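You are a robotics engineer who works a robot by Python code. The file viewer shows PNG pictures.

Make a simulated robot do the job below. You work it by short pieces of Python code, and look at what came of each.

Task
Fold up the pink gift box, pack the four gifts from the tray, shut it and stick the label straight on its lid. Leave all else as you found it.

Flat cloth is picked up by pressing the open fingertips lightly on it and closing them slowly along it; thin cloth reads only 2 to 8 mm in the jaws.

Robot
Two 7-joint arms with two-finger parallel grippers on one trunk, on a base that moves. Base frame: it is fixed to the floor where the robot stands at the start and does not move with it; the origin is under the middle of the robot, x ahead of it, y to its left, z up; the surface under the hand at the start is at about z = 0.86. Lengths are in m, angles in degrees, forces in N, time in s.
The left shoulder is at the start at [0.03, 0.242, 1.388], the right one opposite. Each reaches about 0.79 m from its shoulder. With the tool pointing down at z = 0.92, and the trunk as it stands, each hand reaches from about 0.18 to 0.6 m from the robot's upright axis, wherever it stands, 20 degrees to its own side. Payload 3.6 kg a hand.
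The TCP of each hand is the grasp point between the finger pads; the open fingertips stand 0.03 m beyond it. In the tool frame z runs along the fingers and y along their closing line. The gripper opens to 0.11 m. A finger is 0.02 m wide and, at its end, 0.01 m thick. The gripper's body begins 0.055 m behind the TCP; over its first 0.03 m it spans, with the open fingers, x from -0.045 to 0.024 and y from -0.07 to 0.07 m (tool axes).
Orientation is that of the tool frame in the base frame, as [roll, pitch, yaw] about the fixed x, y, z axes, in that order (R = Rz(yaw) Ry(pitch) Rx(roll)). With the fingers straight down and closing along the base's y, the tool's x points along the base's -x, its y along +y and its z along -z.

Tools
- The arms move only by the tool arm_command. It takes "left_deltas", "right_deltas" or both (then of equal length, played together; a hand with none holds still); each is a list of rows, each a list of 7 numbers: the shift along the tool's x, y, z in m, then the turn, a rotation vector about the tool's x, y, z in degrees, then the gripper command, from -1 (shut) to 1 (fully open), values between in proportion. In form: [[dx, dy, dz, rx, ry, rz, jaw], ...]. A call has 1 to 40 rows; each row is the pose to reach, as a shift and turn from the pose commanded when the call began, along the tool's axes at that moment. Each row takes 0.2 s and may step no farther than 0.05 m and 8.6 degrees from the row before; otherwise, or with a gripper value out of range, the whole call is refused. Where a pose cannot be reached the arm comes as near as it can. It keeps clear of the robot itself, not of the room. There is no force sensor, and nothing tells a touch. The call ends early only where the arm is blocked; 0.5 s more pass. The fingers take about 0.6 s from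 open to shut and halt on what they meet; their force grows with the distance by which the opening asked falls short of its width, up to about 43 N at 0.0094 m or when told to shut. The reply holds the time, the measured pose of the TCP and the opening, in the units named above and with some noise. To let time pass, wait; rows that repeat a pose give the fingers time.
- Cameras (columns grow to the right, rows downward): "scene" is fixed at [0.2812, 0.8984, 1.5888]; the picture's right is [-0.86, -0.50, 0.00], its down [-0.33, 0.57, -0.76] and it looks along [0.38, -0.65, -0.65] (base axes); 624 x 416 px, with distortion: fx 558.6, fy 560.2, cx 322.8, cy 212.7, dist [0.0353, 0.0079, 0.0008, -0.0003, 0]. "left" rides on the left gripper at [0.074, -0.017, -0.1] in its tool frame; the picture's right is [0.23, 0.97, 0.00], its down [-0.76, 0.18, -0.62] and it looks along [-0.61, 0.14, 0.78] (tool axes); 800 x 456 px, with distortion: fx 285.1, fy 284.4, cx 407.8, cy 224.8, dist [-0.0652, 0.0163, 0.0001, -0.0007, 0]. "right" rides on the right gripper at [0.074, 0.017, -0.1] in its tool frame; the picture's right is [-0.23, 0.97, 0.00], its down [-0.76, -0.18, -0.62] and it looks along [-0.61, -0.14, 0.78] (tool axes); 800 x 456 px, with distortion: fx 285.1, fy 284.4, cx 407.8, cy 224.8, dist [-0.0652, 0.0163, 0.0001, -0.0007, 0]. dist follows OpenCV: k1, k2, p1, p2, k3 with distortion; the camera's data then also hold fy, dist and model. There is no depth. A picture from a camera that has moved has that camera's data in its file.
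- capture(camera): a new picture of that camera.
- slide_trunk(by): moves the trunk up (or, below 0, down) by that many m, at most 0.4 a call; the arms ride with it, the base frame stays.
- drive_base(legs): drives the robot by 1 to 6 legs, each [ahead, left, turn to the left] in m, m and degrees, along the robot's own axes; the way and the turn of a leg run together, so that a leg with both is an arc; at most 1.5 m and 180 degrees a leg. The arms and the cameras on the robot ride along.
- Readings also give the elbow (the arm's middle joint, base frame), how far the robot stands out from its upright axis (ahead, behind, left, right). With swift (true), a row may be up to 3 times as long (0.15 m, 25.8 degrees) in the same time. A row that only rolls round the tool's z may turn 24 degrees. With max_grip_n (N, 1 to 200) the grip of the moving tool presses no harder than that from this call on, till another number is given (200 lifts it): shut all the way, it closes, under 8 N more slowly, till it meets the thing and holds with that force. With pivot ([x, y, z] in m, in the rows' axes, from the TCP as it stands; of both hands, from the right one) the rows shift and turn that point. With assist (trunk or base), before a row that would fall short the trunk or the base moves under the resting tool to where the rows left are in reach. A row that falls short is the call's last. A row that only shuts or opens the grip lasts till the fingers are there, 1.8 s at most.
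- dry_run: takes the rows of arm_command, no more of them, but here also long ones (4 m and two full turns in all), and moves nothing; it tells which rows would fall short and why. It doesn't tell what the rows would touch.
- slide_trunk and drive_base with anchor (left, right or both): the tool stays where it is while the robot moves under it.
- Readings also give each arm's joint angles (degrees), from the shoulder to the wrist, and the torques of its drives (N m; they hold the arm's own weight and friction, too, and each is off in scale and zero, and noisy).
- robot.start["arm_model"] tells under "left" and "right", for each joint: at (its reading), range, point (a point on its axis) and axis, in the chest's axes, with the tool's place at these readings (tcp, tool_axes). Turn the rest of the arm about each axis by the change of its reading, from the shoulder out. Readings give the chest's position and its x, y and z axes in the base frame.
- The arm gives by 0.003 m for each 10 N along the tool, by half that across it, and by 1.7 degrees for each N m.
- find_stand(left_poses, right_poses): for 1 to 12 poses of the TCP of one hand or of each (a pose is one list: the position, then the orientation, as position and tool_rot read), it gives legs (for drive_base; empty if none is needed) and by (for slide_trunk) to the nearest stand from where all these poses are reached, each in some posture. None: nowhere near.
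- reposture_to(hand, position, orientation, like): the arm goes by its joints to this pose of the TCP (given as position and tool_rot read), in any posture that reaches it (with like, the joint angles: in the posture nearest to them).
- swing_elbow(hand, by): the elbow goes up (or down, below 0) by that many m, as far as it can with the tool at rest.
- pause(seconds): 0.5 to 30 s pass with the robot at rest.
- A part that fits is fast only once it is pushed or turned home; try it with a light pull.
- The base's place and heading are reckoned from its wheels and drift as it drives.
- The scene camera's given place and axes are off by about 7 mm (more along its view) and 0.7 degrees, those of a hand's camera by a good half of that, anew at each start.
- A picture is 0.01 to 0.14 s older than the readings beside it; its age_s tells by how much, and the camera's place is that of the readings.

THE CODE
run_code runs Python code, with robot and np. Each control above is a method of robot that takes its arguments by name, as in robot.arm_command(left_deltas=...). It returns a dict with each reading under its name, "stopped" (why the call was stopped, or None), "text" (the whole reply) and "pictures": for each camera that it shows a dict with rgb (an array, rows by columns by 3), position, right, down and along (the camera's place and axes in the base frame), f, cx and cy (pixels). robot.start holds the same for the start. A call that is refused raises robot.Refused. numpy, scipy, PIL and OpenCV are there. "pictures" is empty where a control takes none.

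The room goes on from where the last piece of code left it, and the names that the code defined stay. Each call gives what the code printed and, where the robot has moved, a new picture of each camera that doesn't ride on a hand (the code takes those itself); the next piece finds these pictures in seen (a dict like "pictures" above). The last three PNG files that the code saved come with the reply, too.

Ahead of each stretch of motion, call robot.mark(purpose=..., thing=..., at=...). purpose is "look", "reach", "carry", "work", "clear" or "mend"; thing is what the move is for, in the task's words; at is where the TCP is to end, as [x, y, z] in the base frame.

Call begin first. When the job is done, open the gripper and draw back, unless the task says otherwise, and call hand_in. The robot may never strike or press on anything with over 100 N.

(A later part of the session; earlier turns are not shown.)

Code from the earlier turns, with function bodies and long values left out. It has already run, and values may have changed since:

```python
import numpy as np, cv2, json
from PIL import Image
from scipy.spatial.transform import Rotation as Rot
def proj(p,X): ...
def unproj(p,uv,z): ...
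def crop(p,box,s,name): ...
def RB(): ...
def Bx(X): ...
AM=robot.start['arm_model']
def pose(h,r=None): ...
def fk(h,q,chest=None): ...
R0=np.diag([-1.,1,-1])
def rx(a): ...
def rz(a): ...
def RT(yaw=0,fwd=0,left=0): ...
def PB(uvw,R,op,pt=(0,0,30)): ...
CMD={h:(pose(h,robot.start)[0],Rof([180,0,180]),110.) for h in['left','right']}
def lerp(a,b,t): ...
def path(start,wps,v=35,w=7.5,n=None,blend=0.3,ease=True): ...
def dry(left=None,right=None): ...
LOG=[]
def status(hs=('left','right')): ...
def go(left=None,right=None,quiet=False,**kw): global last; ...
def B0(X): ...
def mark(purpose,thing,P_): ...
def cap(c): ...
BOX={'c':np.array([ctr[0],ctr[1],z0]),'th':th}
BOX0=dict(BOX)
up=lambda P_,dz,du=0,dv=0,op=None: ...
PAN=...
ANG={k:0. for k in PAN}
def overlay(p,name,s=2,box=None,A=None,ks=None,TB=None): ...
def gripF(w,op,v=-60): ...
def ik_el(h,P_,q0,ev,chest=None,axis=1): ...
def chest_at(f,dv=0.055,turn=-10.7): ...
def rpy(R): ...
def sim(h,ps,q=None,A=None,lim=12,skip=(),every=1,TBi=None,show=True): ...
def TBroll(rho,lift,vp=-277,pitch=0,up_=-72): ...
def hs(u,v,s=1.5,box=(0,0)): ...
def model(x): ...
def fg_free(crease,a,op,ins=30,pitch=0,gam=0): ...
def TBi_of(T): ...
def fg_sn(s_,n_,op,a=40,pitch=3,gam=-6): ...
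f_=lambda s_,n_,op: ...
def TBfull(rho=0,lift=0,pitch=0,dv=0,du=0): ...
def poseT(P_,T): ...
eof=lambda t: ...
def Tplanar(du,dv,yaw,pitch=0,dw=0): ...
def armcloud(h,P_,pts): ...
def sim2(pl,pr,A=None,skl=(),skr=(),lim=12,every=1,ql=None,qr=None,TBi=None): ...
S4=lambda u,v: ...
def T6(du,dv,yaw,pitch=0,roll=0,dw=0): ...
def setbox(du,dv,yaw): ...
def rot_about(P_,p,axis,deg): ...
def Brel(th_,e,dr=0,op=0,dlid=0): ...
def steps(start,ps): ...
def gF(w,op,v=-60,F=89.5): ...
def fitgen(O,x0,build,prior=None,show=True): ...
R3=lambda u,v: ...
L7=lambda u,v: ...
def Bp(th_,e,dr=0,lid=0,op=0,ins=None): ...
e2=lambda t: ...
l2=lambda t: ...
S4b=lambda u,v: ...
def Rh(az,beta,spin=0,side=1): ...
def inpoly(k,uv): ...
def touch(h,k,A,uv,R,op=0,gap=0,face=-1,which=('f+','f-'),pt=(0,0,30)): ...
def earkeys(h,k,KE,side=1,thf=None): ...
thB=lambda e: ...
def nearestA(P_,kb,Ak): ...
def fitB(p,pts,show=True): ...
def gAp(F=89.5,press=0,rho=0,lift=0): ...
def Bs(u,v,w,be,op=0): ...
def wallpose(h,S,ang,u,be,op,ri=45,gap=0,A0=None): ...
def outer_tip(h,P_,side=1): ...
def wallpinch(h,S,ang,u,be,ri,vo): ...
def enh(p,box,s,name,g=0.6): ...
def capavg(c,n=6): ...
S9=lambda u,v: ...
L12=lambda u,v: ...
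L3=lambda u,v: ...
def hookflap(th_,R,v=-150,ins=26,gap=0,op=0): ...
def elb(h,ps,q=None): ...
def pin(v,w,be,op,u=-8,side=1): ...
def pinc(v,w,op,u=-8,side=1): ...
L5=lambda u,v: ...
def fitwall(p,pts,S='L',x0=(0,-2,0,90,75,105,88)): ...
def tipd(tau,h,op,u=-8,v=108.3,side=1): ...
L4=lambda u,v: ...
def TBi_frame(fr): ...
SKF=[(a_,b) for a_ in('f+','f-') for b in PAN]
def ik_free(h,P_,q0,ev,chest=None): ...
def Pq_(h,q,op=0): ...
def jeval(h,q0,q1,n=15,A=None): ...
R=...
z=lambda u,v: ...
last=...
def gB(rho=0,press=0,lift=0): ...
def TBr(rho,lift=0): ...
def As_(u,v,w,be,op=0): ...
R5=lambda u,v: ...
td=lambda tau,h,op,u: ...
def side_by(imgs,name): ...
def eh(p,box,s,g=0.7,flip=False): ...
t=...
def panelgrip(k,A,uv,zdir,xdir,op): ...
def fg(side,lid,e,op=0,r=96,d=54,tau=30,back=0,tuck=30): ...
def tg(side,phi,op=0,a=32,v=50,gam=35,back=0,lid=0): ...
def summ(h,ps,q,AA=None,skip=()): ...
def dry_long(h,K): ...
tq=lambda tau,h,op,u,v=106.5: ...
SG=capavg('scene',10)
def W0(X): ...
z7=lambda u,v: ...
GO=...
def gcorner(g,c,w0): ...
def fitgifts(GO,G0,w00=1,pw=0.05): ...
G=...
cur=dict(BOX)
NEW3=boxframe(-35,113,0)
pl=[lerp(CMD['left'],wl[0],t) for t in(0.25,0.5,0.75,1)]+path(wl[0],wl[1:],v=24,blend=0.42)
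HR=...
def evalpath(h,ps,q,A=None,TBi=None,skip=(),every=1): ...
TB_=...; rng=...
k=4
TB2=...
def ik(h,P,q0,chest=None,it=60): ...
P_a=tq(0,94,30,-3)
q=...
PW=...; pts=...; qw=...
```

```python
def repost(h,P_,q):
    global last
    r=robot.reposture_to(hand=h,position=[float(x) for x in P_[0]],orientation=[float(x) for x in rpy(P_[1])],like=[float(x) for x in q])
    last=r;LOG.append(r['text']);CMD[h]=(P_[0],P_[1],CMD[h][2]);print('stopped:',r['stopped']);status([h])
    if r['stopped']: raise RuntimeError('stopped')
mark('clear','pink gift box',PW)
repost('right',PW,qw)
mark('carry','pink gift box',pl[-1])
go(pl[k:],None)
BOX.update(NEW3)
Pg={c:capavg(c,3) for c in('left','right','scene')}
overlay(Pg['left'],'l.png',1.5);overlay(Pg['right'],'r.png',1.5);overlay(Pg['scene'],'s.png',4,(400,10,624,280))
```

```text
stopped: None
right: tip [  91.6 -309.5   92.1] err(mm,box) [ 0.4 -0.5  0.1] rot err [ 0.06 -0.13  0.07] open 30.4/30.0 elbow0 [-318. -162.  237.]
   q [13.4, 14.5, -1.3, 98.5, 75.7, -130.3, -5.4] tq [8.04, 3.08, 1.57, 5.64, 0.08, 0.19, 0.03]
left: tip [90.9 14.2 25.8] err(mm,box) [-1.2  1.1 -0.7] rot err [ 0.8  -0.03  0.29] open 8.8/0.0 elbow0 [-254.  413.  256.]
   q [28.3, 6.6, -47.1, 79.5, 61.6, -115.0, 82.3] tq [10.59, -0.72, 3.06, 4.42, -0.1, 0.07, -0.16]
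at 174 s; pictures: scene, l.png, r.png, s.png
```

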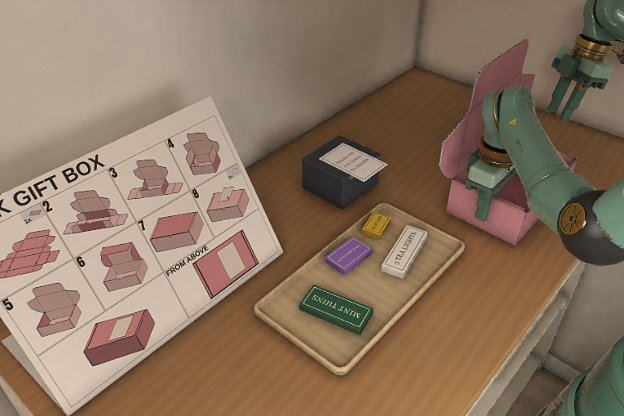

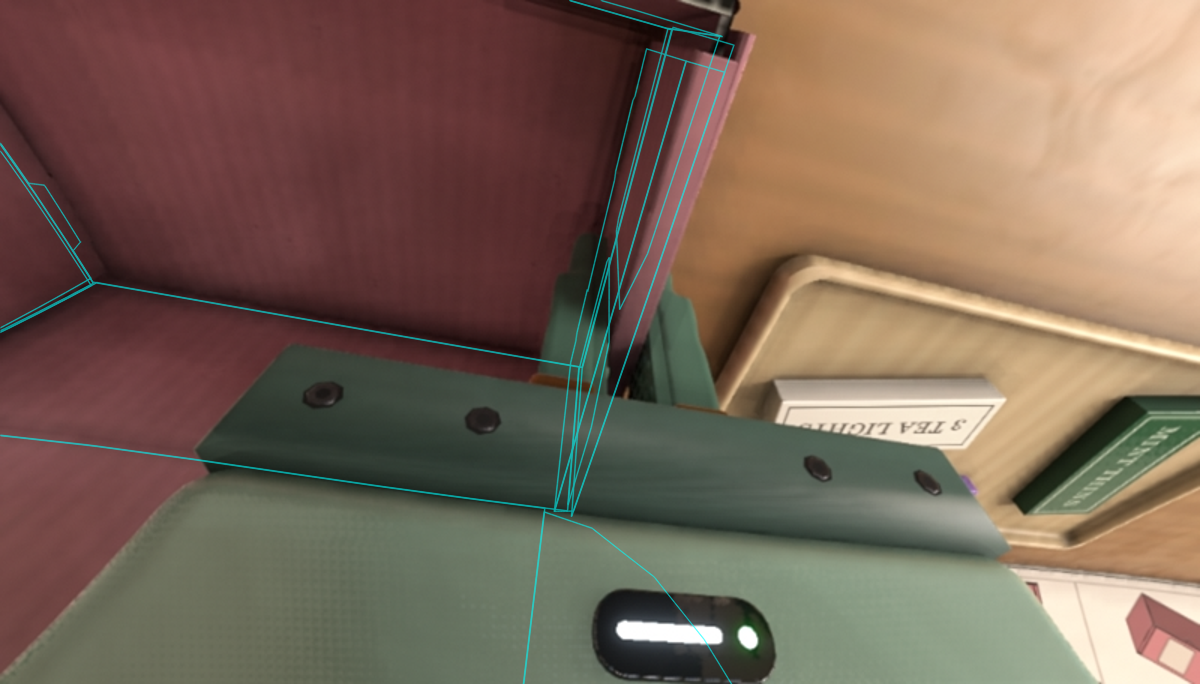

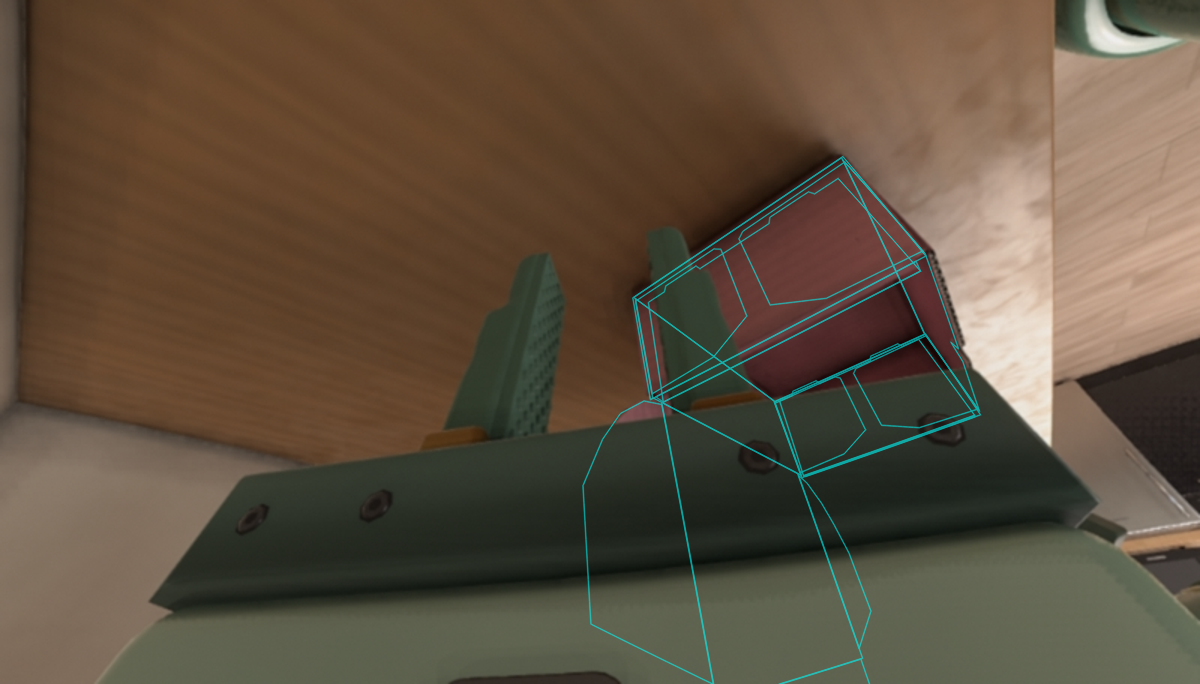

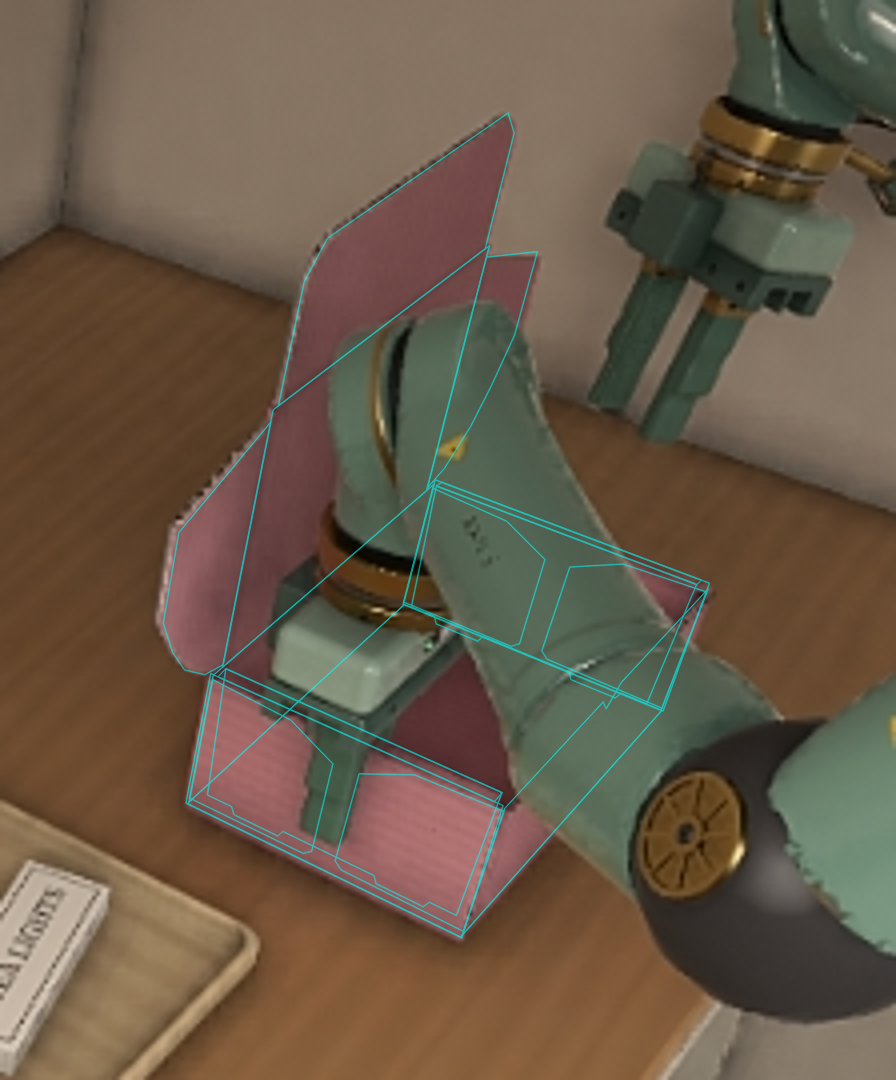

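```python
crop(Pg['left'],(490,230,800,380),4.5,'l.png')
```

```text
at 174 s; pictures: l.png
```

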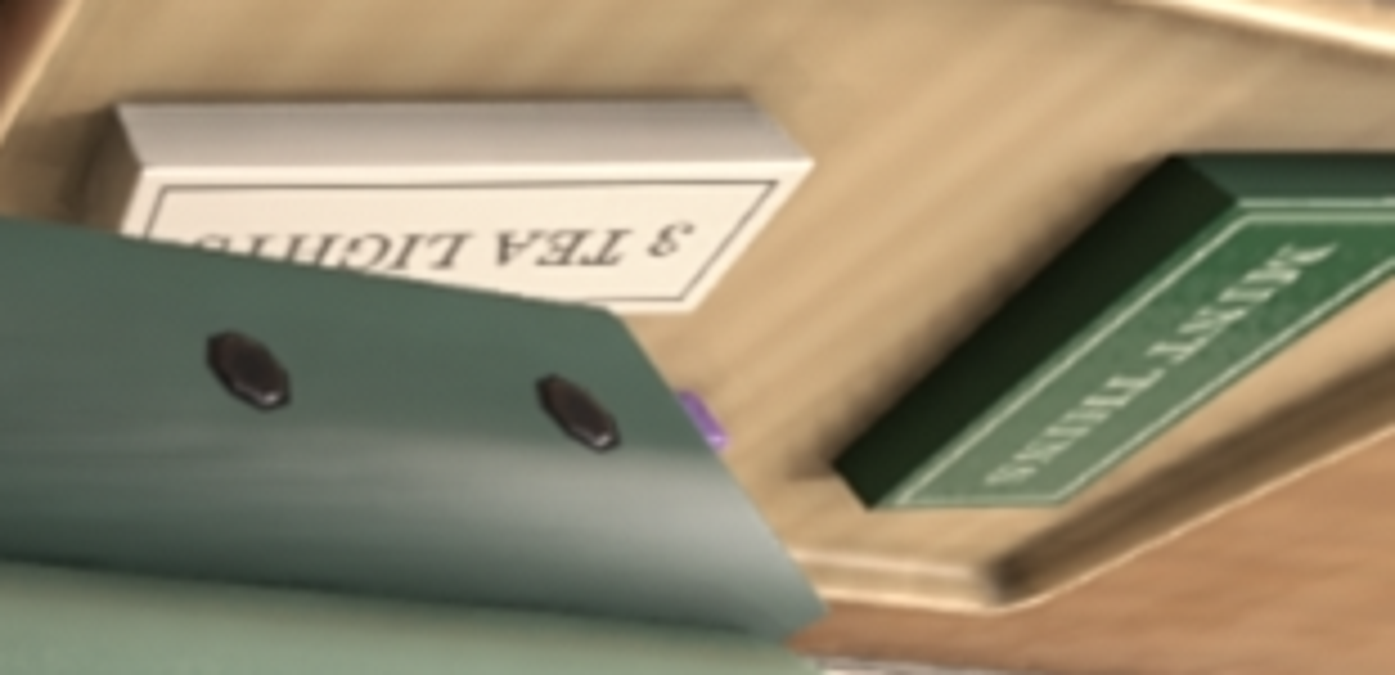

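```python
zz=lambda u,v:hs(u,v,4.5,(490,230));p=Pg['left']
GO['tea']+=[(p,(-1,-1,0),zz(118,104)),(p,(-1,-1,1),zz(142,168)),(p,(-1,1,0),zz(750,100)),(p,(-1,1,1),zz(815,161)),(p,(1,1,1),zz(694,311))]
GO['mint']+=[(p,(-1,-1,0),zz(1172,156)),(p,(-1,-1,1),zz(1238,199)),(p,(1,-1,0),zz(831,463)),(p,(1,-1,1),zz(869,509)),(p,(1,1,1),zz(1062,505))]
GO['soap']+=[(p,(-1,1,0),zz(692,392)),(p,(-1,1,1),zz(728,443))]
G,wT=fitgifts(GO,G)
setbox(-0.3,1.0,0)
def P0(uvw,R,op,pt=(0,0,30)): return (W0(uvw)[0]-R@(np.array(pt,float)/1000),R,float(op))
def R0h(az,be,spin=0): return rz(np.degrees(BOX0['th']))@rz(az)@rx(-be)@rz(spin-90)@R0
def gpick(k,dz=0,op=None,be=10,turn=False,back=0):
    g=G[k];R=R0h(g[2]+(0 if turn else 90),be);wd=g[3] if turn else g[4]
    P_=P0([g[0],g[1],wT+4.5+dz],R,wd+12 if op is None else op);return (P_[0]-R[:,2]*back/1000,P_[1],P_[2])
c=CMD['left']
hov=gpick('mint',back=62,op=66)
pl=[(c[0],c[1],22.)]+path((c[0],c[1],22.),[PB([-3,109,95],RT(0,fwd=3),26),PB([-12,170,108],RT(2,fwd=6),40),P0([15,500,100],R0h(100,10),66),hov],v=40,w=6,blend=0.35)
sim2(pl,None,ANG,[],[],14)
print(steps(CMD['left'],pl).max(0),dry(pl))
```

```text
mint [ 35.4 565.4  13.2 108.1  47.6  12.2]
tea [ 26.9 382.1  12.5  40.4 118.6  14.8]
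soap [ 97.6 456.8  -2.   47.6  73.5  12.9]
match [108.6 358.3  14.4  37.4  52.9   9.2]
floor 3.3 rms 0.87 max 2.8
BOX in B0 [-35.3 114.    0. ] 0.0
 0 |L [  1 108  27] e0 dq1 m30j2 el416 {'f+:eFL': 7, 'f+:eBL': 7, 'f+:oL': 5, 'f+:bL': 7, 'f+:iL': 14, 'f-:eFL': 13, 'f-:eBL': 13, 'f-:bL': 8, 'f-:iL': 6} |R [  15 -213   92] e0 dq0 m34j6 el-160 {} hh205
 1 |L [ -1 109  47] e0 dq6 m30j2 el419 {'f+:eFL': 7, 'f+:eBL': 7, 'f+:oL': 6, 'f+:bL': 8, 'f-:eFL': 14, 'f-:eBL': 14, 'f-:bL': 9, 'f-:iL': 7} |R [  15 -213   92] e0 dq0 m34j6 el-160 {} hh201
 2 |L [ -3 111  85] e0 dq11 m31j2 el423 {'f+:oL': 11, 'f+:bL': 12, 'f-:bL': 8, 'f-:iL': 7} |R [  15 -213   92] e0 dq0 m34j6 el-160 {} hh201
 3 |L [ -8 143 102] e0 dq8 m29j6 el449 {} |R [  15 -213   92] e0 dq0 m34j6 el-160 {} hh232
 4 |L [ -6 180 106] e0 dq5 m31j6 el477 {} |R [  15 -213   92] e0 dq0 m34j6 el-160 {} hh269
 5 |L [  2 218 106] e0 dq4 m34j6 el501 {} |R [  15 -213   92] e0 dq0 m34j6 el-160 {} hh306
 6 |L [ 12 255 105] e0 dq5 m38j6 el522 {} |R [  15 -213   92] e0 dq0 m34j6 el-160 {} hh342
 7 |L [ 23 291 103] e0 dq5 m41j4 el540 {} |R [  15 -213   92] e0 dq0 m34j6 el-160 {} hh378
 8 |L [ 34 328 102] e0 dq5 m44j4 el556 {} |R [  15 -213   92] e0 dq0 m34j6 el-160 {} hh415
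 9 |L [ 44 365  99] e0 dq6 m47j4 el569 {} |R [  15 -213   92] e0 dq0 m34j6 el-160 {} hh451
10 |L [ 53 401  92] e0 dq6 m52j4 el578 {} |R [  15 -213   92] e0 dq0 m34j6 el-160 {} hh487
11 |L [ 58 435  76] e0 dq6 m58j4 el583 {} |R [  15 -213   92] e0 dq0 m34j6 el-160 {} hh521
12 |L [ 60 449  69] e0 dq3 m61j2 el584 {} |R [  15 -213   92] e0 dq0 m34j6 el-160 {} hh535
[38.05740145  2.24581545] every row is in reach
at 174 s; pictures: scene
```

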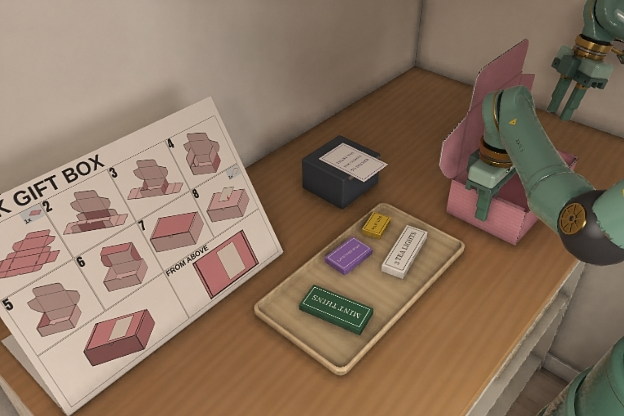

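```python
a=[(c[0],c[1],24.),PB([0,108.3,50],RT(0,fwd=1),26),PB([-2,108.5,82],RT(0,fwd=2.5),28),PB([-5,116,103],RT(0,fwd=4),32)]
pl=a+path(a[-1],[PB([-10,180,110],RT(2,fwd=7),44),P0([15,500,100],R0h(100,10),66),hov],v=42,w=6,blend=0.35,ease=False)+[hov]
pl[-2]=lerp(pl[-3],hov,0.75)
print(steps(CMD['left'],pl).round(0).tolist())
mark('reach','mint thins',hov)
go(pl)
Ph=capavg('left',3)
def drawg(p,name,s=1.5,ks=None,box=None):
    im=Image.fromarray(p['rgb']);box=box or (0,0,im.width,im.height);im=np.array(im.crop(box).resize((int((box[2]-box[0])*s),int((box[3]-box[1])*s)),Image.BICUBIC))
    for k in ks or G:
        for top in(0,1):
            X=np.array([gcorner(G[k],(a_,b_,top),wT) for a_,b_ in((1,1),(1,-1),(-1,-1),(-1,1))]);uv=(proj(p,W0(X))+0.5-box[:2])*s-0.5
            for u_ in uv:
                if np.abs(u_).max()<3000: cv2.circle(im,tuple((u_*16).astype(int).tolist()),40,(255,0,0) if top else (0,255,255),1,cv2.LINE_AA,4)
    Image.fromarray(im).save(name)
drawg(Ph,'l.png',1.8)
```

```text
[[0.0, 0.0], [24.0, 1.0], [32.0, 2.0], [23.0, 1.0], [39.0, 2.0], [38.0, 2.0], [39.0, 2.0], [39.0, 2.0], [39.0, 2.0], [39.0, 2.0], [39.0, 2.0], [38.0, 2.0], [29.0, 1.0], [10.0, 0.0]]
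left: tip [ 57.1 451.   72.8] err(mm,box) [-3.1  1.5  3.9] rot err [1.   0.03 0.25] open 65.8/66.0 elbow0 [-301.  589.  300.]
   q [21.3, 39.0, -20.0, 84.1, 68.1, -100.5, 55.9] tq [10.15, 9.25, 5.31, 3.25, -0.06, 0.14, -0.19]
at 177 s; pictures: scene, l.png
```

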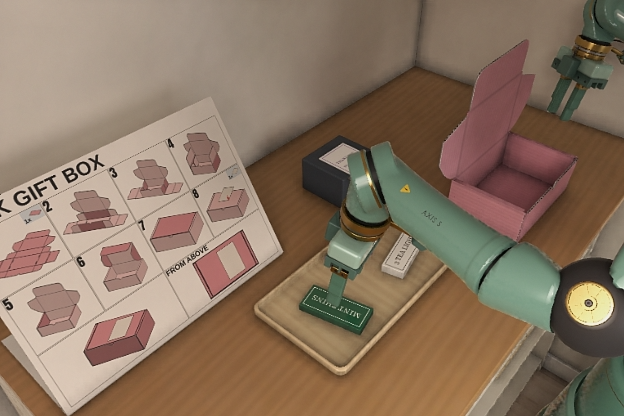

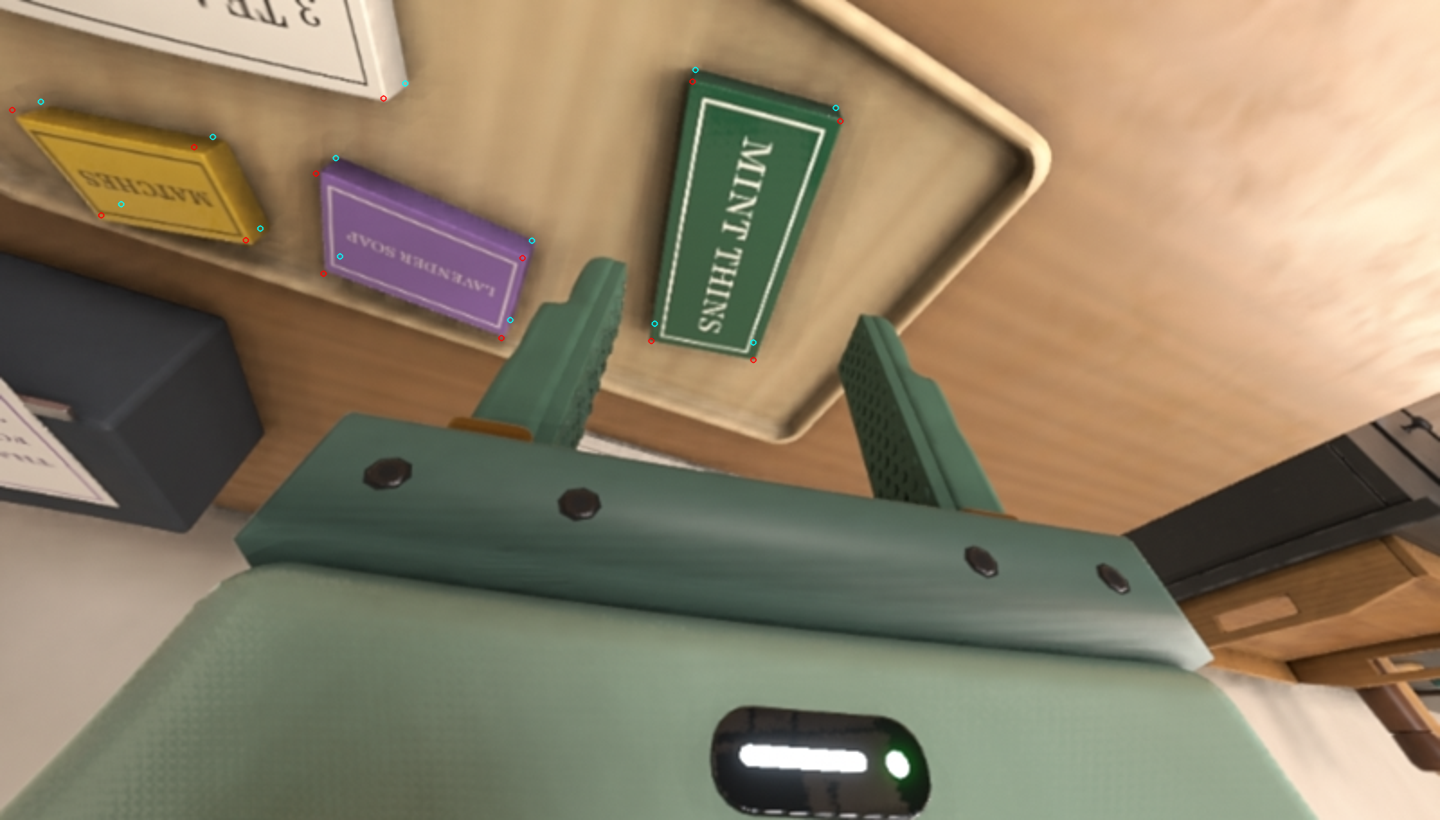

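```python
def avgpose(h,n=12):
    T=[];Rs=[]
    for _ in range(n):
        r=robot.capture(camera=h);t,R=pose(h,r);T.append(t);Rs.append(R)
    return np.mean(T,0),Rot.from_matrix(np.array(Rs)).mean().as_matrix(),np.std(T,0)*1000
t,R,sd=avgpose('left');print(sd.round(2),Bx(t+R@[0,0,.03]).round(1))
CMD['left']=(t,R,CMD['left'][2])
t,R,sd=avgpose('right');print(((t-CMD['right'][0])@RB()*1000).round(1),np.degrees(Rot.from_matrix(R@CMD['right'][1].T).as_rotvec()@RB()).round(2))
Ph=capavg('left',4)
crop(Ph,(0,30,320,220),4.5,'l.png');crop(Ph,(340,25,500,215),5,'r.png')
```

```text
Traceback (most recent call last):
  File "code171", line 6, in <module>
    t,R,sd=avgpose('left');print(sd.round(2),Bx(t+R@[0,0,.03]).round(1))
           ~~~~~~~^^^^^^^^
  File "code171", line 4, in avgpose
    r=robot.capture(camera=h);t,R=pose(h,r);T.append(t);Rs.append(R)
                                  ~~~~^^^^^
  File "code7", line 7, in pose
    return np.array(r[h+'_position']),Rof(r[h+'_tool_rot'])
                    ~^^^^^^^^^^^^^^^
KeyError: 'left_position'
at 177 s; pictures: none, as the robot has not moved
```

```python
r=robot.capture(camera='left');print(r.keys(),r['text'][:500]);print({k:v for k,v in r['pictures']['left'].items() if k!='rgb'})
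r=robot.dry_run(left_deltas=[[0,0,0,0,0,0,0.2]]);print(r.keys())
```

```text
dict_keys(['stopped', 'text', 'taken', 'pictures']) taken
{'position': array([0.4454, 0.3437, 1.051 ]), 'right': array([-0.2719,  0.9621, -0.0224]), 'down': array([0.6314, 0.1958, 0.7503]), 'along': array([ 0.7263,  0.1899, -0.6607]), 'f': 285.1, 'cx': 407.8, 'cy': 224.8, 'fy': 284.4, 'dist': array([-0.0652,  0.0163,  0.0001, -0.0007,  0.    ]), 'model': 'radial', 'age_s': 0.048}
dict_keys(['stopped', 'text', 'every row is in reach', 'pictures'])
at 177 s; pictures: scene
```

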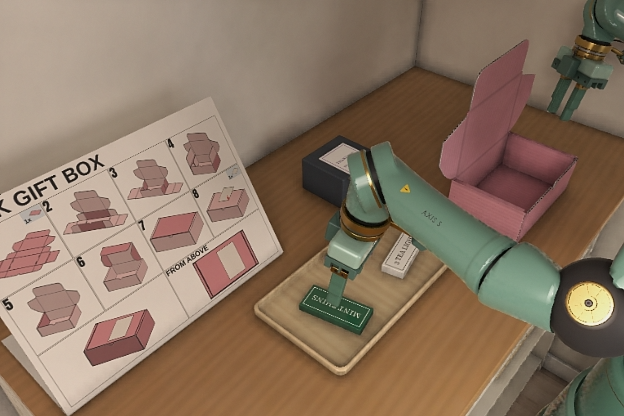

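```python
def camT(p): return np.array(p['position']),np.c_[p['right'],p['down'],p['along']]
MNT={}
for h in('left','right'):
    t,R=pose(h,robot.start);tc_,Rc_=camT(robot.start['pictures'][h]);MNT[h]=(R.T@(tc_-t),R.T@Rc_);print(h,MNT[h][0].round(4),MNT[h][1].T.round(3).tolist())
def avgpose(h,n=10):
    T=[];Rs=[]
    for _ in range(n):
        tc_,Rc_=camT(robot.capture(camera=h)['pictures'][h]);R=Rot.from_matrix(Rc_@MNT[h][1].T).as_matrix();T.append(tc_-R@MNT[h][0]);Rs.append(R)
    return np.mean(T,0),Rot.from_matrix(np.array(Rs)).mean().as_matrix(),np.std(T,0)*1000
for h in('left','right'):
    t,R,sd=avgpose(h);print(h,sd.round(2),((t-CMD[h][0])@RB()*1000).round(1),np.degrees(Rot.from_matrix(R@CMD[h][1].T).as_rotvec()@RB()).round(2))
    if h=='left': CMD['left']=(t,R,CMD['left'][2])
Ph=capavg('left',4)
crop(Ph,(0,30,320,220),4.5,'l.png');crop(Ph,(340,25,500,215),5,'r.png')
```

```text
left [ 0.0729 -0.0168 -0.101 ] [[0.227, 0.974, 0.001], [-0.762, 0.178, -0.622], [-0.606, 0.141, 0.783]]
right [ 0.0733  0.0178 -0.0998] [[-0.227, 0.974, -0.0], [-0.761, -0.178, -0.623], [-0.607, -0.142, 0.782]]
left [0. 0. 0.] [-2.3  0.3  3.1] [1.12 0.07 0.24]
right [0. 0. 0.] [ 1.2 -0.1  0.2] [-0.09 -0.13 -0.09]
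at 177 s; pictures: l.png, r.png
```

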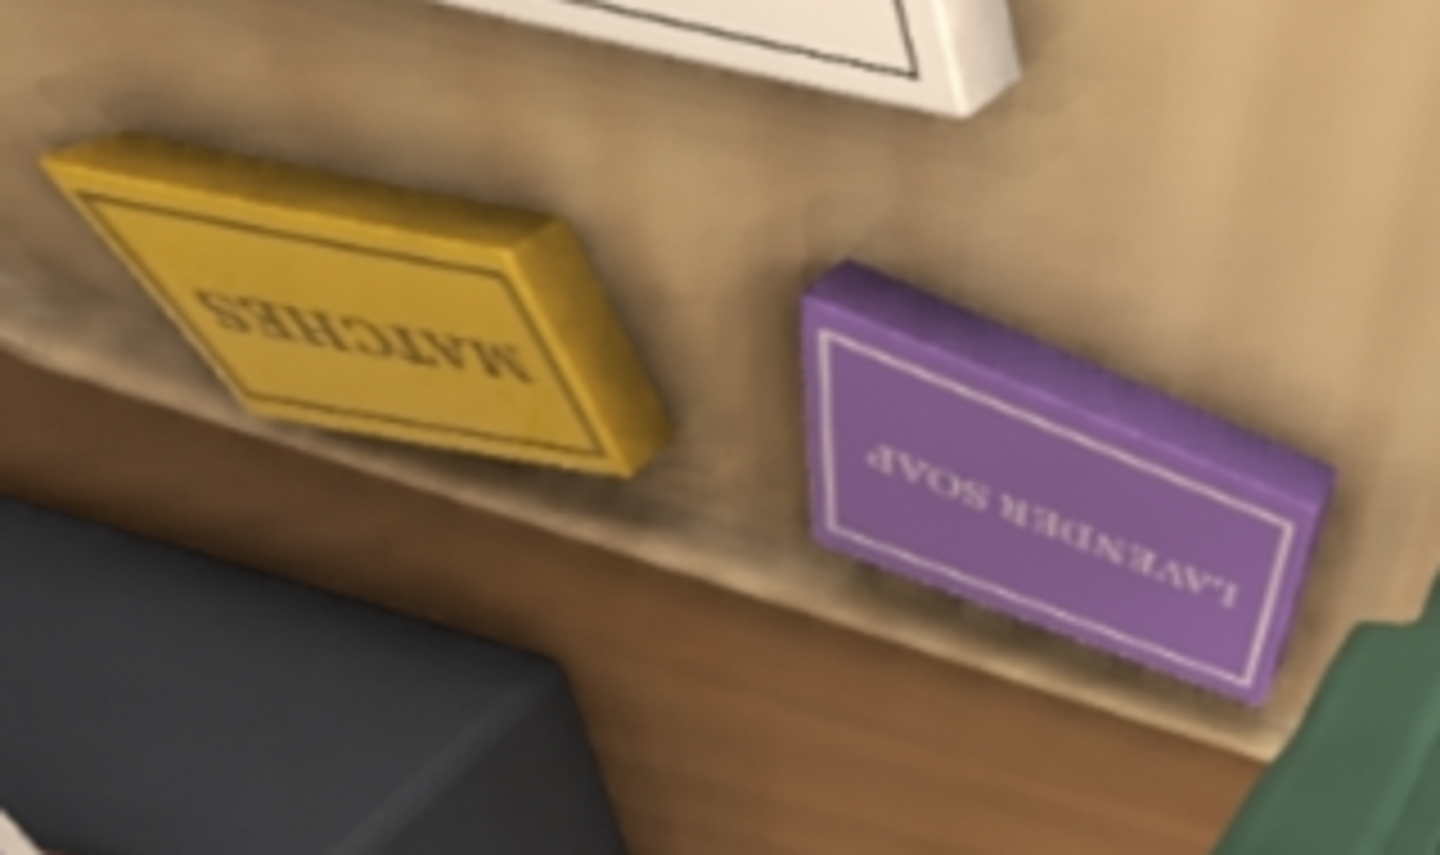

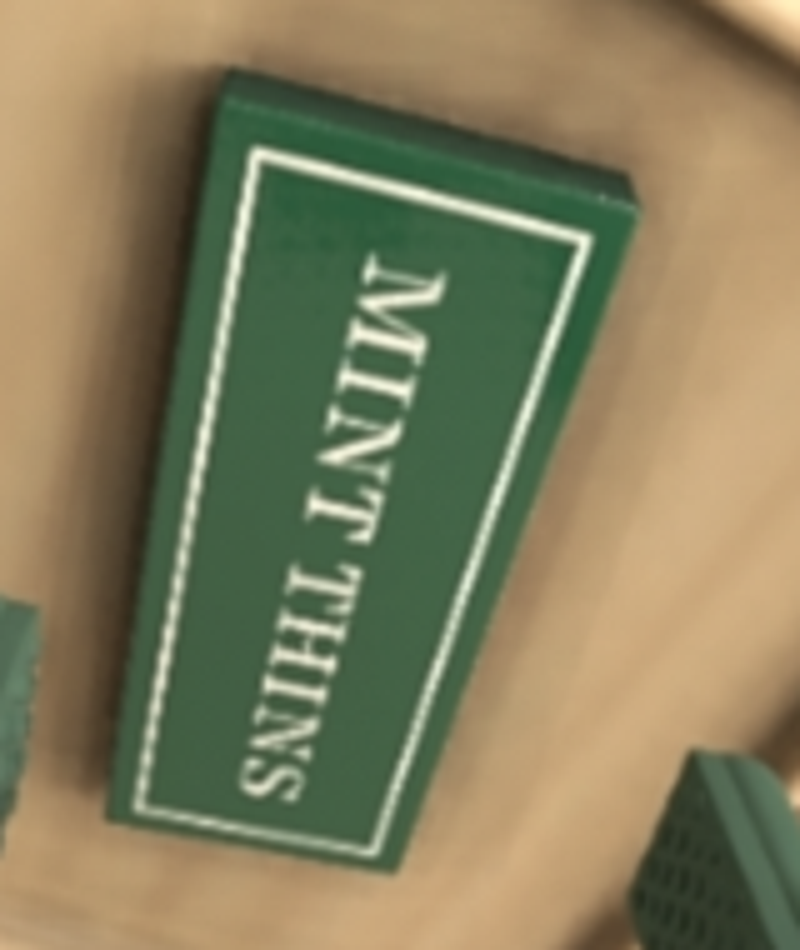

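```python
za=lambda u,v:hs(u,v,4.5,(0,30));zb=lambda u,v:hs(u,v,5,(340,25));p=Ph
GO['match']+=[(p,(-1,-1,1),za(38,158)),(p,(-1,-1,0),za(120,132)),(p,(-1,1,1),za(513,253)),(p,(-1,1,0),za(562,214)),(p,(1,1,1),za(628,478)),(p,(1,1,0),za(672,437)),(p,(1,-1,1),za(254,414))]
GO['soap']+=[(p,(-1,-1,1),za(800,297)),(p,(-1,-1,0),za(848,259)),(p,(-1,1,0),za(1337,469)),(p,(-1,1,1),za(1320,514)),(p,(1,1,1),za(1264,706)),(p,(1,-1,1),za(815,541))]
GO['tea']+=[(p,(1,1,1),za(964,119)),(p,(1,1,0),za(1021,74))]
GO['mint']+=[(p,(-1,-1,0),zb(231,66)),(p,(-1,-1,1),zb(222,98)),(p,(-1,1,0),zb(630,174)),(p,(-1,1,1),zb(640,208)),(p,(1,1,1),zb(396,875)),(p,(1,-1,1),zb(105,820))]
G,wT=fitgifts(GO,G)
GOh={k:[o for o in v if o[0] is not SG] for k,v in GO.items()}
GOh['soap']+= [o for o in GO['soap'] if o[0] is SG][:2]
print('hand pics only');Gh,wh=fitgifts(GOh,G)
# tray back rim
for uv in ((300,455),(700,578),(1100,708)): print('rim top',B0(unproj(Ph,np.array(za(*uv)),BOX0['c'][2]+0.012)).round(1))
```

```text
mint [ 35.2 565.6  13.1 108.3  48.3  12.6]
tea [ 27.1 382.5  12.4  40.5 119.   15.1]
soap [ 97.2 457.7  -2.4  46.7  74.   12.6]
match [109.2 360.   14.3  36.5  55.4  10.2]
floor 2.8 rms 0.88 max 2.9
hand pics only
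mint [ 35.  565.7  13.1 108.2  48.5  12.6]
tea [ 26.9 382.5  12.2  40.4 119.2  15.3]
soap [ 97.2 457.8  -2.2  46.6  74.4  12.5]
match [109.2 360.   14.3  36.5  55.5  10.2]
floor 2.6 rms 0.83 max 2.8
rim top [[142.4 339.9  12. ]]
rim top [[140.5 397.9  12. ]]
rim top [[140.2 465.3  12. ]]
at 177 s; pictures: none, as the robot has not moved
```

```python
def gpick(k,op=None,be=10,turn=False,back=0,h=4.2,sh=0):
    g=G[k];R=R0h(g[2]+(0 if turn else 90),be);wd=g[3] if turn else g[4]
    off=rz(g[2])@np.array([sh,0,0] if turn else [0,sh,0])
    P_=P0(np.array([g[0],g[1],wT+h])+off,R,wd+12 if op is None else op);return (P_[0]-R[:,2]*back/1000,P_[1],P_[2])
gm=gpick('mint')
pl=path(CMD['left'],[gm],v=25)
mark('reach','mint thins',gm)
go(pl)
go([(gm[0],gm[1],0.)],max_grip_n=20)
Pi=cap('left');drawg(Pi,'l.png',1.5,['mint'])
def gplace(u,v,w,op=0,be=10,yaw=0): return PB([u,v,w],Rh(90+yaw,be,0),op)
c=CMD['left']
wp=[up(c,45,du=-8,dv=-8),gplace(2,270,100,yaw=5),gplace(-3,100,104),gplace(0,-48,100)]
pl=path(c,wp,v=42,w=6,blend=0.4)
pl2=path(pl[-1],[gplace(2,-54,40),gplace(3,-62.5,14),gplace(3,-62.5,4.6)],v=26,blend=0.3)
sim2([(a_[0],a_[1],48.) for a_ in pl+pl2],None,ANG,[],[],14);print(dry(pl+pl2))
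```

```text
left: tip [ 70.1 452.8   9.1] err(mm,box) [-0.5  1.4  2. ] rot err [-0.29 -0.07 -0.17] open 60.8/60.3 elbow0 [-288.  563.  289.]
   q [23.9, 33.6, -22.5, 68.1, 60.7, -85.8, 43.6] tq [9.83, 9.47, 4.87, 3.51, -0.07, 0.1, -0.2]
left: tip [ 70.  452.6   9.5] err(mm,box) [-0.6  1.3  2.4] rot err [-0.38 -0.09 -0.18] open 49.3/0.0 elbow0 [-290.  563.  289.]
   q [23.9, 33.6, -22.4, 68.3, 60.8, -85.9, 43.6] tq [9.32, 9.81, 4.75, 3.48, -0.02, 0.08, -0.15]
 0 |L [ 67 448  28] e0 dq6 m58j2 el572 {'f+:tray': 11, 'f+:gifts': -2, 'f-:tray': 11, 'f-:gifts': -2} |R [  15 -213   92] e0 dq0 m33j6 el-160 {} hh537
 1 |L [ 56 424  54] e0 dq10 m59j2 el577 {} |R [  15 -213   92] e0 dq0 m33j6 el-160 {} hh510
 2 |L [ 44 389  67] e0 dq8 m52j4 el574 {} |R [  15 -213   92] e0 dq0 m33j6 el-160 {} hh474
 3 |L [ 31 353  77] e0 dq6 m46j4 el566 {} |R [  15 -213   92] e0 dq0 m33j6 el-160 {} hh438
 4 |L [ 19 317  87] e0 dq6 m41j4 el555 {} |R [  15 -213   92] e0 dq0 m33j6 el-160 {} hh402
 5 |L [  9 280  94] e0 dq6 m38j4 el540 {} |R [  15 -213   92] e0 dq0 m33j6 el-160 {} hh366
 6 |L [  3 241  99] e0 dq5 m36j4 el519 {} |R [  15 -213   92] e0 dq0 m33j6 el-160 {} hh329
 7 |L [  0 202 102] e0 dq5 m37j6 el493 {} |R [  15 -213   92] e0 dq0 m33j6 el-160 {} hh290
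 8 |L [ -1 163 103] e0 dq5 m35j6 el465 {} |R [  15 -213   92] e0 dq0 m33j6 el-160 {} hh252
 9 |L [ -2 124 103] e0 dq5 m33j2 el437 {} |R [  15 -213   92] e0 dq0 m33j6 el-160 {} hh214
10 |L [ -2  85 103] e0 dq5 m28j2 el407 {} |R [  15 -213   92] e0 dq0 m33j6 el-160 {} hh175
11 |L [ -2  46 103] e0 dq6 m23j2 el377 {} |R [  15 -213   92] e0 dq0 m33j6 el-160 {} hh136
12 |L [ -1   7 101] e0 dq7 m17j2 el347 {} |R [  15 -213   92] e0 dq0 m33j6 el-160 {} hh97
13 |L [  0 -32 100] e0 dq8 m12j2 el317 {} |R [  15 -213   92] e0 dq0 m33j6 el-160 {} hh58
14 |L [  0 -48 100] e0 dq4 m9j2 el304 {} |R [  15 -213   92] e0 dq0 m33j6 el-160 {} hh42
15 |L [  0 -49  87] e0 dq4 m9j2 el305 {} |R [  15 -213   92] e0 dq0 m33j6 el-160 {} hh41
16 |L [  1 -52  62] e0 dq7 m9j2 el303 {} |R [  15 -213   92] e0 dq0 m33j6 el-160 {} hh41
17 |L [  2 -55  38] e0 dq7 m8j2 el298 {'f-:bR': 13, 'f-:iR': 11} |R [  15 -213   92] e0 dq0 m33j6 el-160 {} hh44
18 |L [  3 -62  14] e0 dq9 m6j2 el285 {'f+:base': 13, 'f-:base': 13, 'f-:eFR': 11, 'f-:eBR': 11, 'f-:oR': 12, 'f-:bR': 6, 'f-:iR': 4, 'body:bR': 12, 'body:iR': 14} |R [  15 -213   92] e0 dq0 m33j6 el-160 {} hh48
19 |L [  3 -63   5] e0 dq3 m5j2 el280 {'f+:table': 5, 'f+:base': 3, 'f-:table': 5, 'f-:base': 3, 'f-:eFR': 10, 'f-:eBR': 10, 'f-:oR': 12, 'f-:bR': 5, 'f-:iR': 3, 'body:eFR': 11, 'body:oR': 5, 'body:bR': 2, 'body:iR': 4} |R [  15 -213   92] e0 dq0 m33j6 el-160 {} hh53
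every row is in reach
at 180 s; pictures: scene, l.png
```

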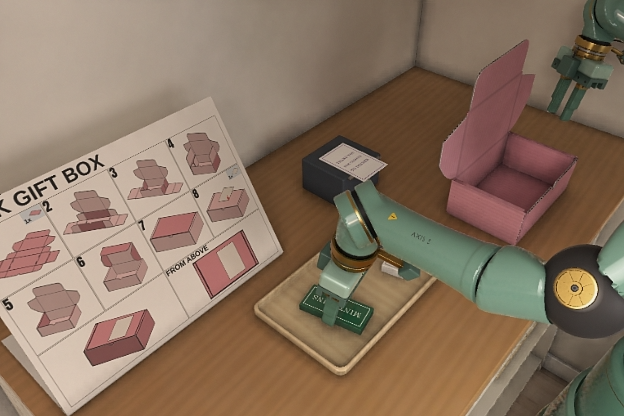

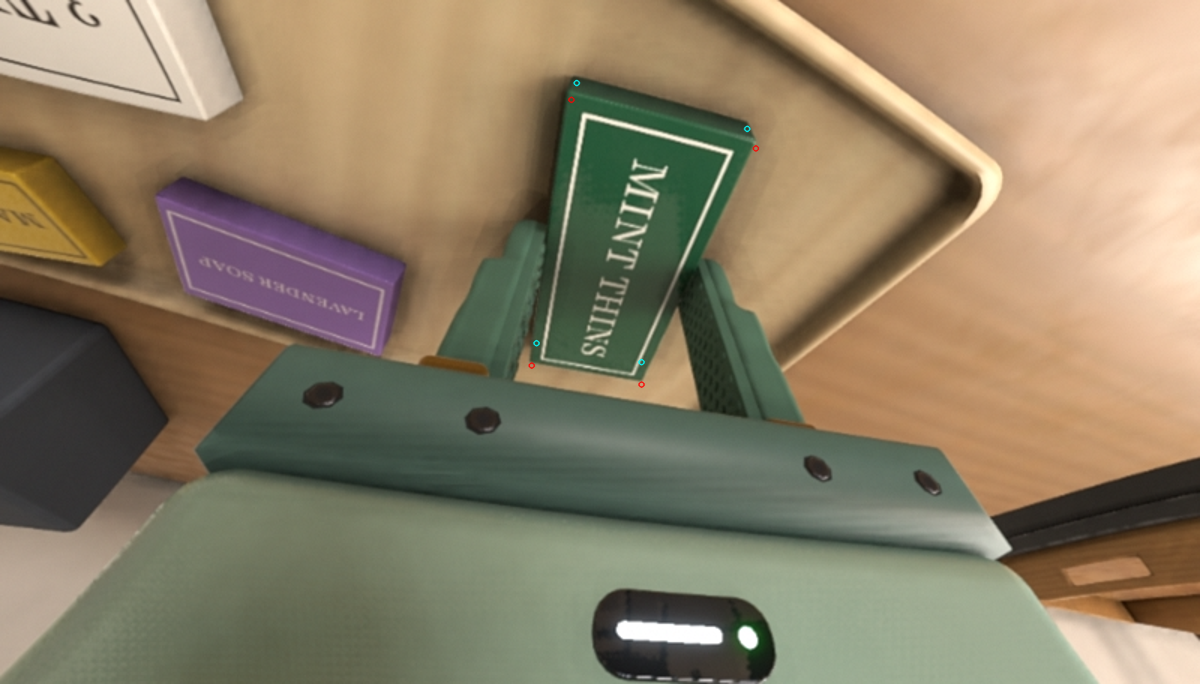

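```python
def resync(h,gain=1.0):
    t,R=pose(h);c=CMD[h];rv=Rot.from_matrix(R@c[1].T).as_rotvec()
    CMD[h]=(c[0]+gain*(t-c[0]),Rot.from_rotvec(gain*rv).as_matrix()@c[1],c[2])
resync('left',0.85)
c=CMD['left']
wp=[up(c,45,du=-8,dv=-8),gplace(2,270,102,yaw=5),gplace(-3,100,106),gplace(0,-48,100)]
pl=path(c,wp,v=42,w=6,blend=0.4)
mark('carry','mint thins',pl[-1])
go(pl)
Pj={c:cap(c) for c in('left','scene')}
overlay(Pj['left'],'l.png',1.5);overlay(Pj['scene'],'s.png',4,(400,10,624,280))
```

```text
left: tip [  3.6 -50.   99.5] err(mm,box) [ 3.7 -2.  -0.4] rot err [-0.1   0.1   0.37] open 49.1/0.0 elbow0 [-228.  306.  287.]
   q [36.5, -13.0, -57.3, 71.7, 54.0, -117.9, 98.5] tq [10.55, -6.25, 3.96, 4.96, -0.09, 0.11, -0.22]
at 183 s; pictures: scene, l.png, s.png
```

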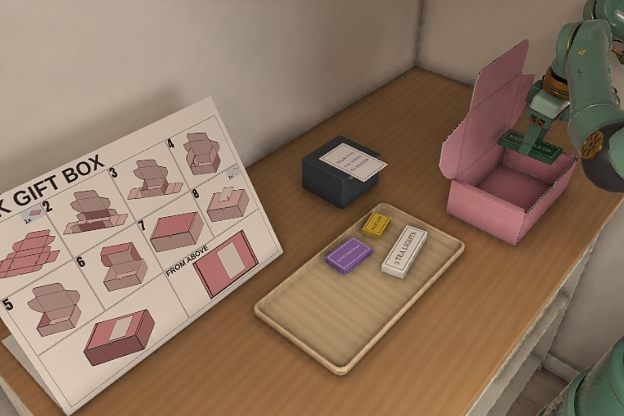

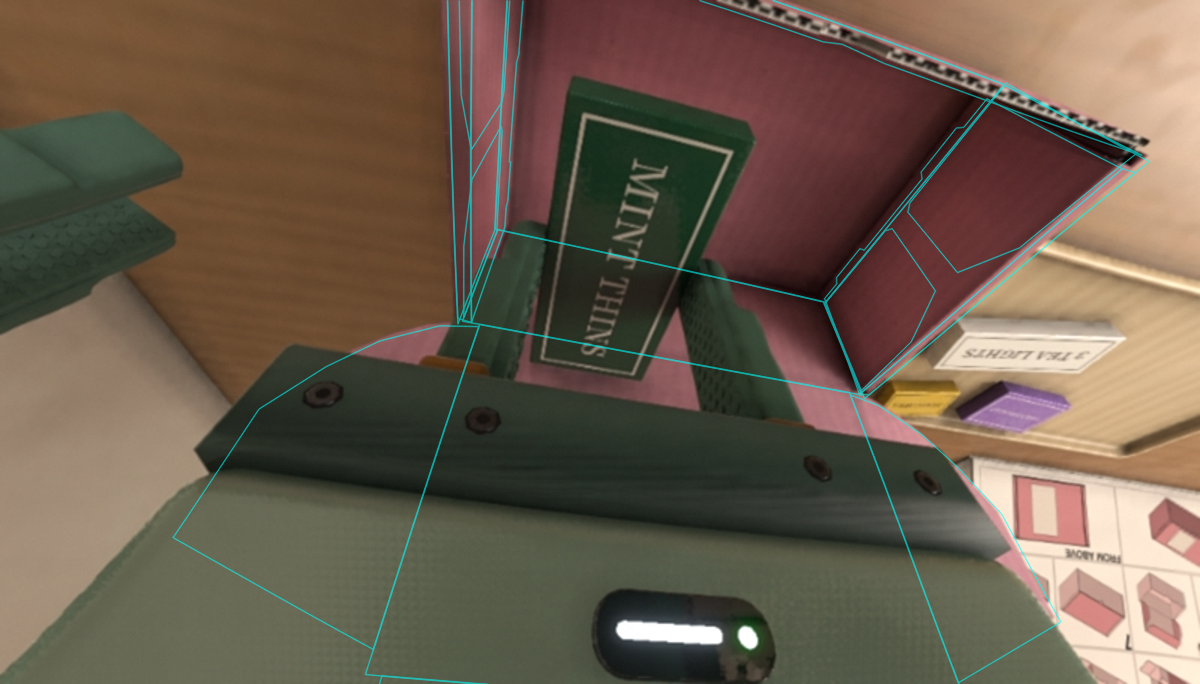

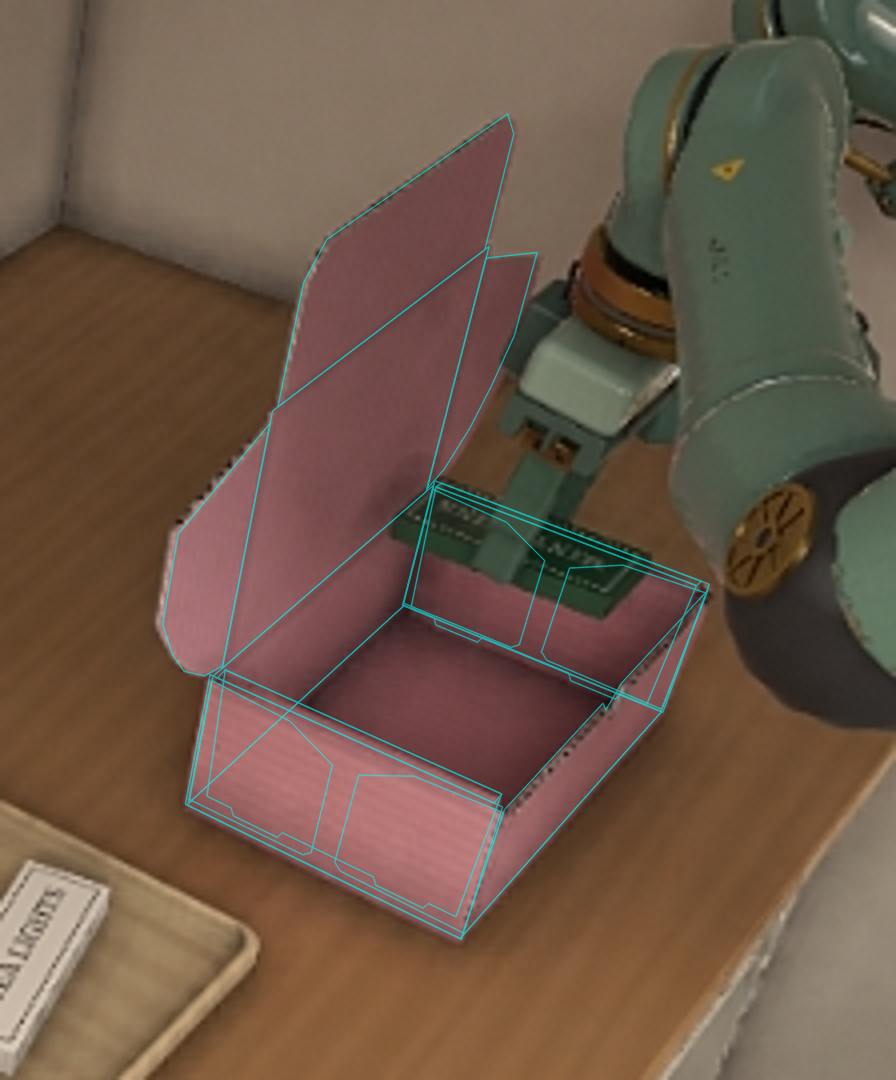

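```python
resync('left',0.95)
pl2=path(CMD['left'],[gplace(3,-53,42),gplace(4,-62,16),gplace(4,-62,6.6)],v=26,blend=0.3)
print(dry(pl2))
mark('carry','mint thins',pl2[-1])
go(pl2)
Pk=cap('left');overlay(Pk,'l.png',1.5)
```

```text
every row is in reach
left: tip [  3.3 -62.1   4.8] err(mm,box) [-0.7 -0.2 -1.8] rot err [ 0.2  -0.   -0.08] open 49.1/0.0 elbow0 [-210.  292.  309.]
   q [43.0, -15.3, -76.2, 48.0, 53.5, -86.5, 91.0] tq [10.73, -5.38, 3.9, 3.51, -0.08, -0.02, -0.15]
at 185 s; pictures: scene, l.png
```

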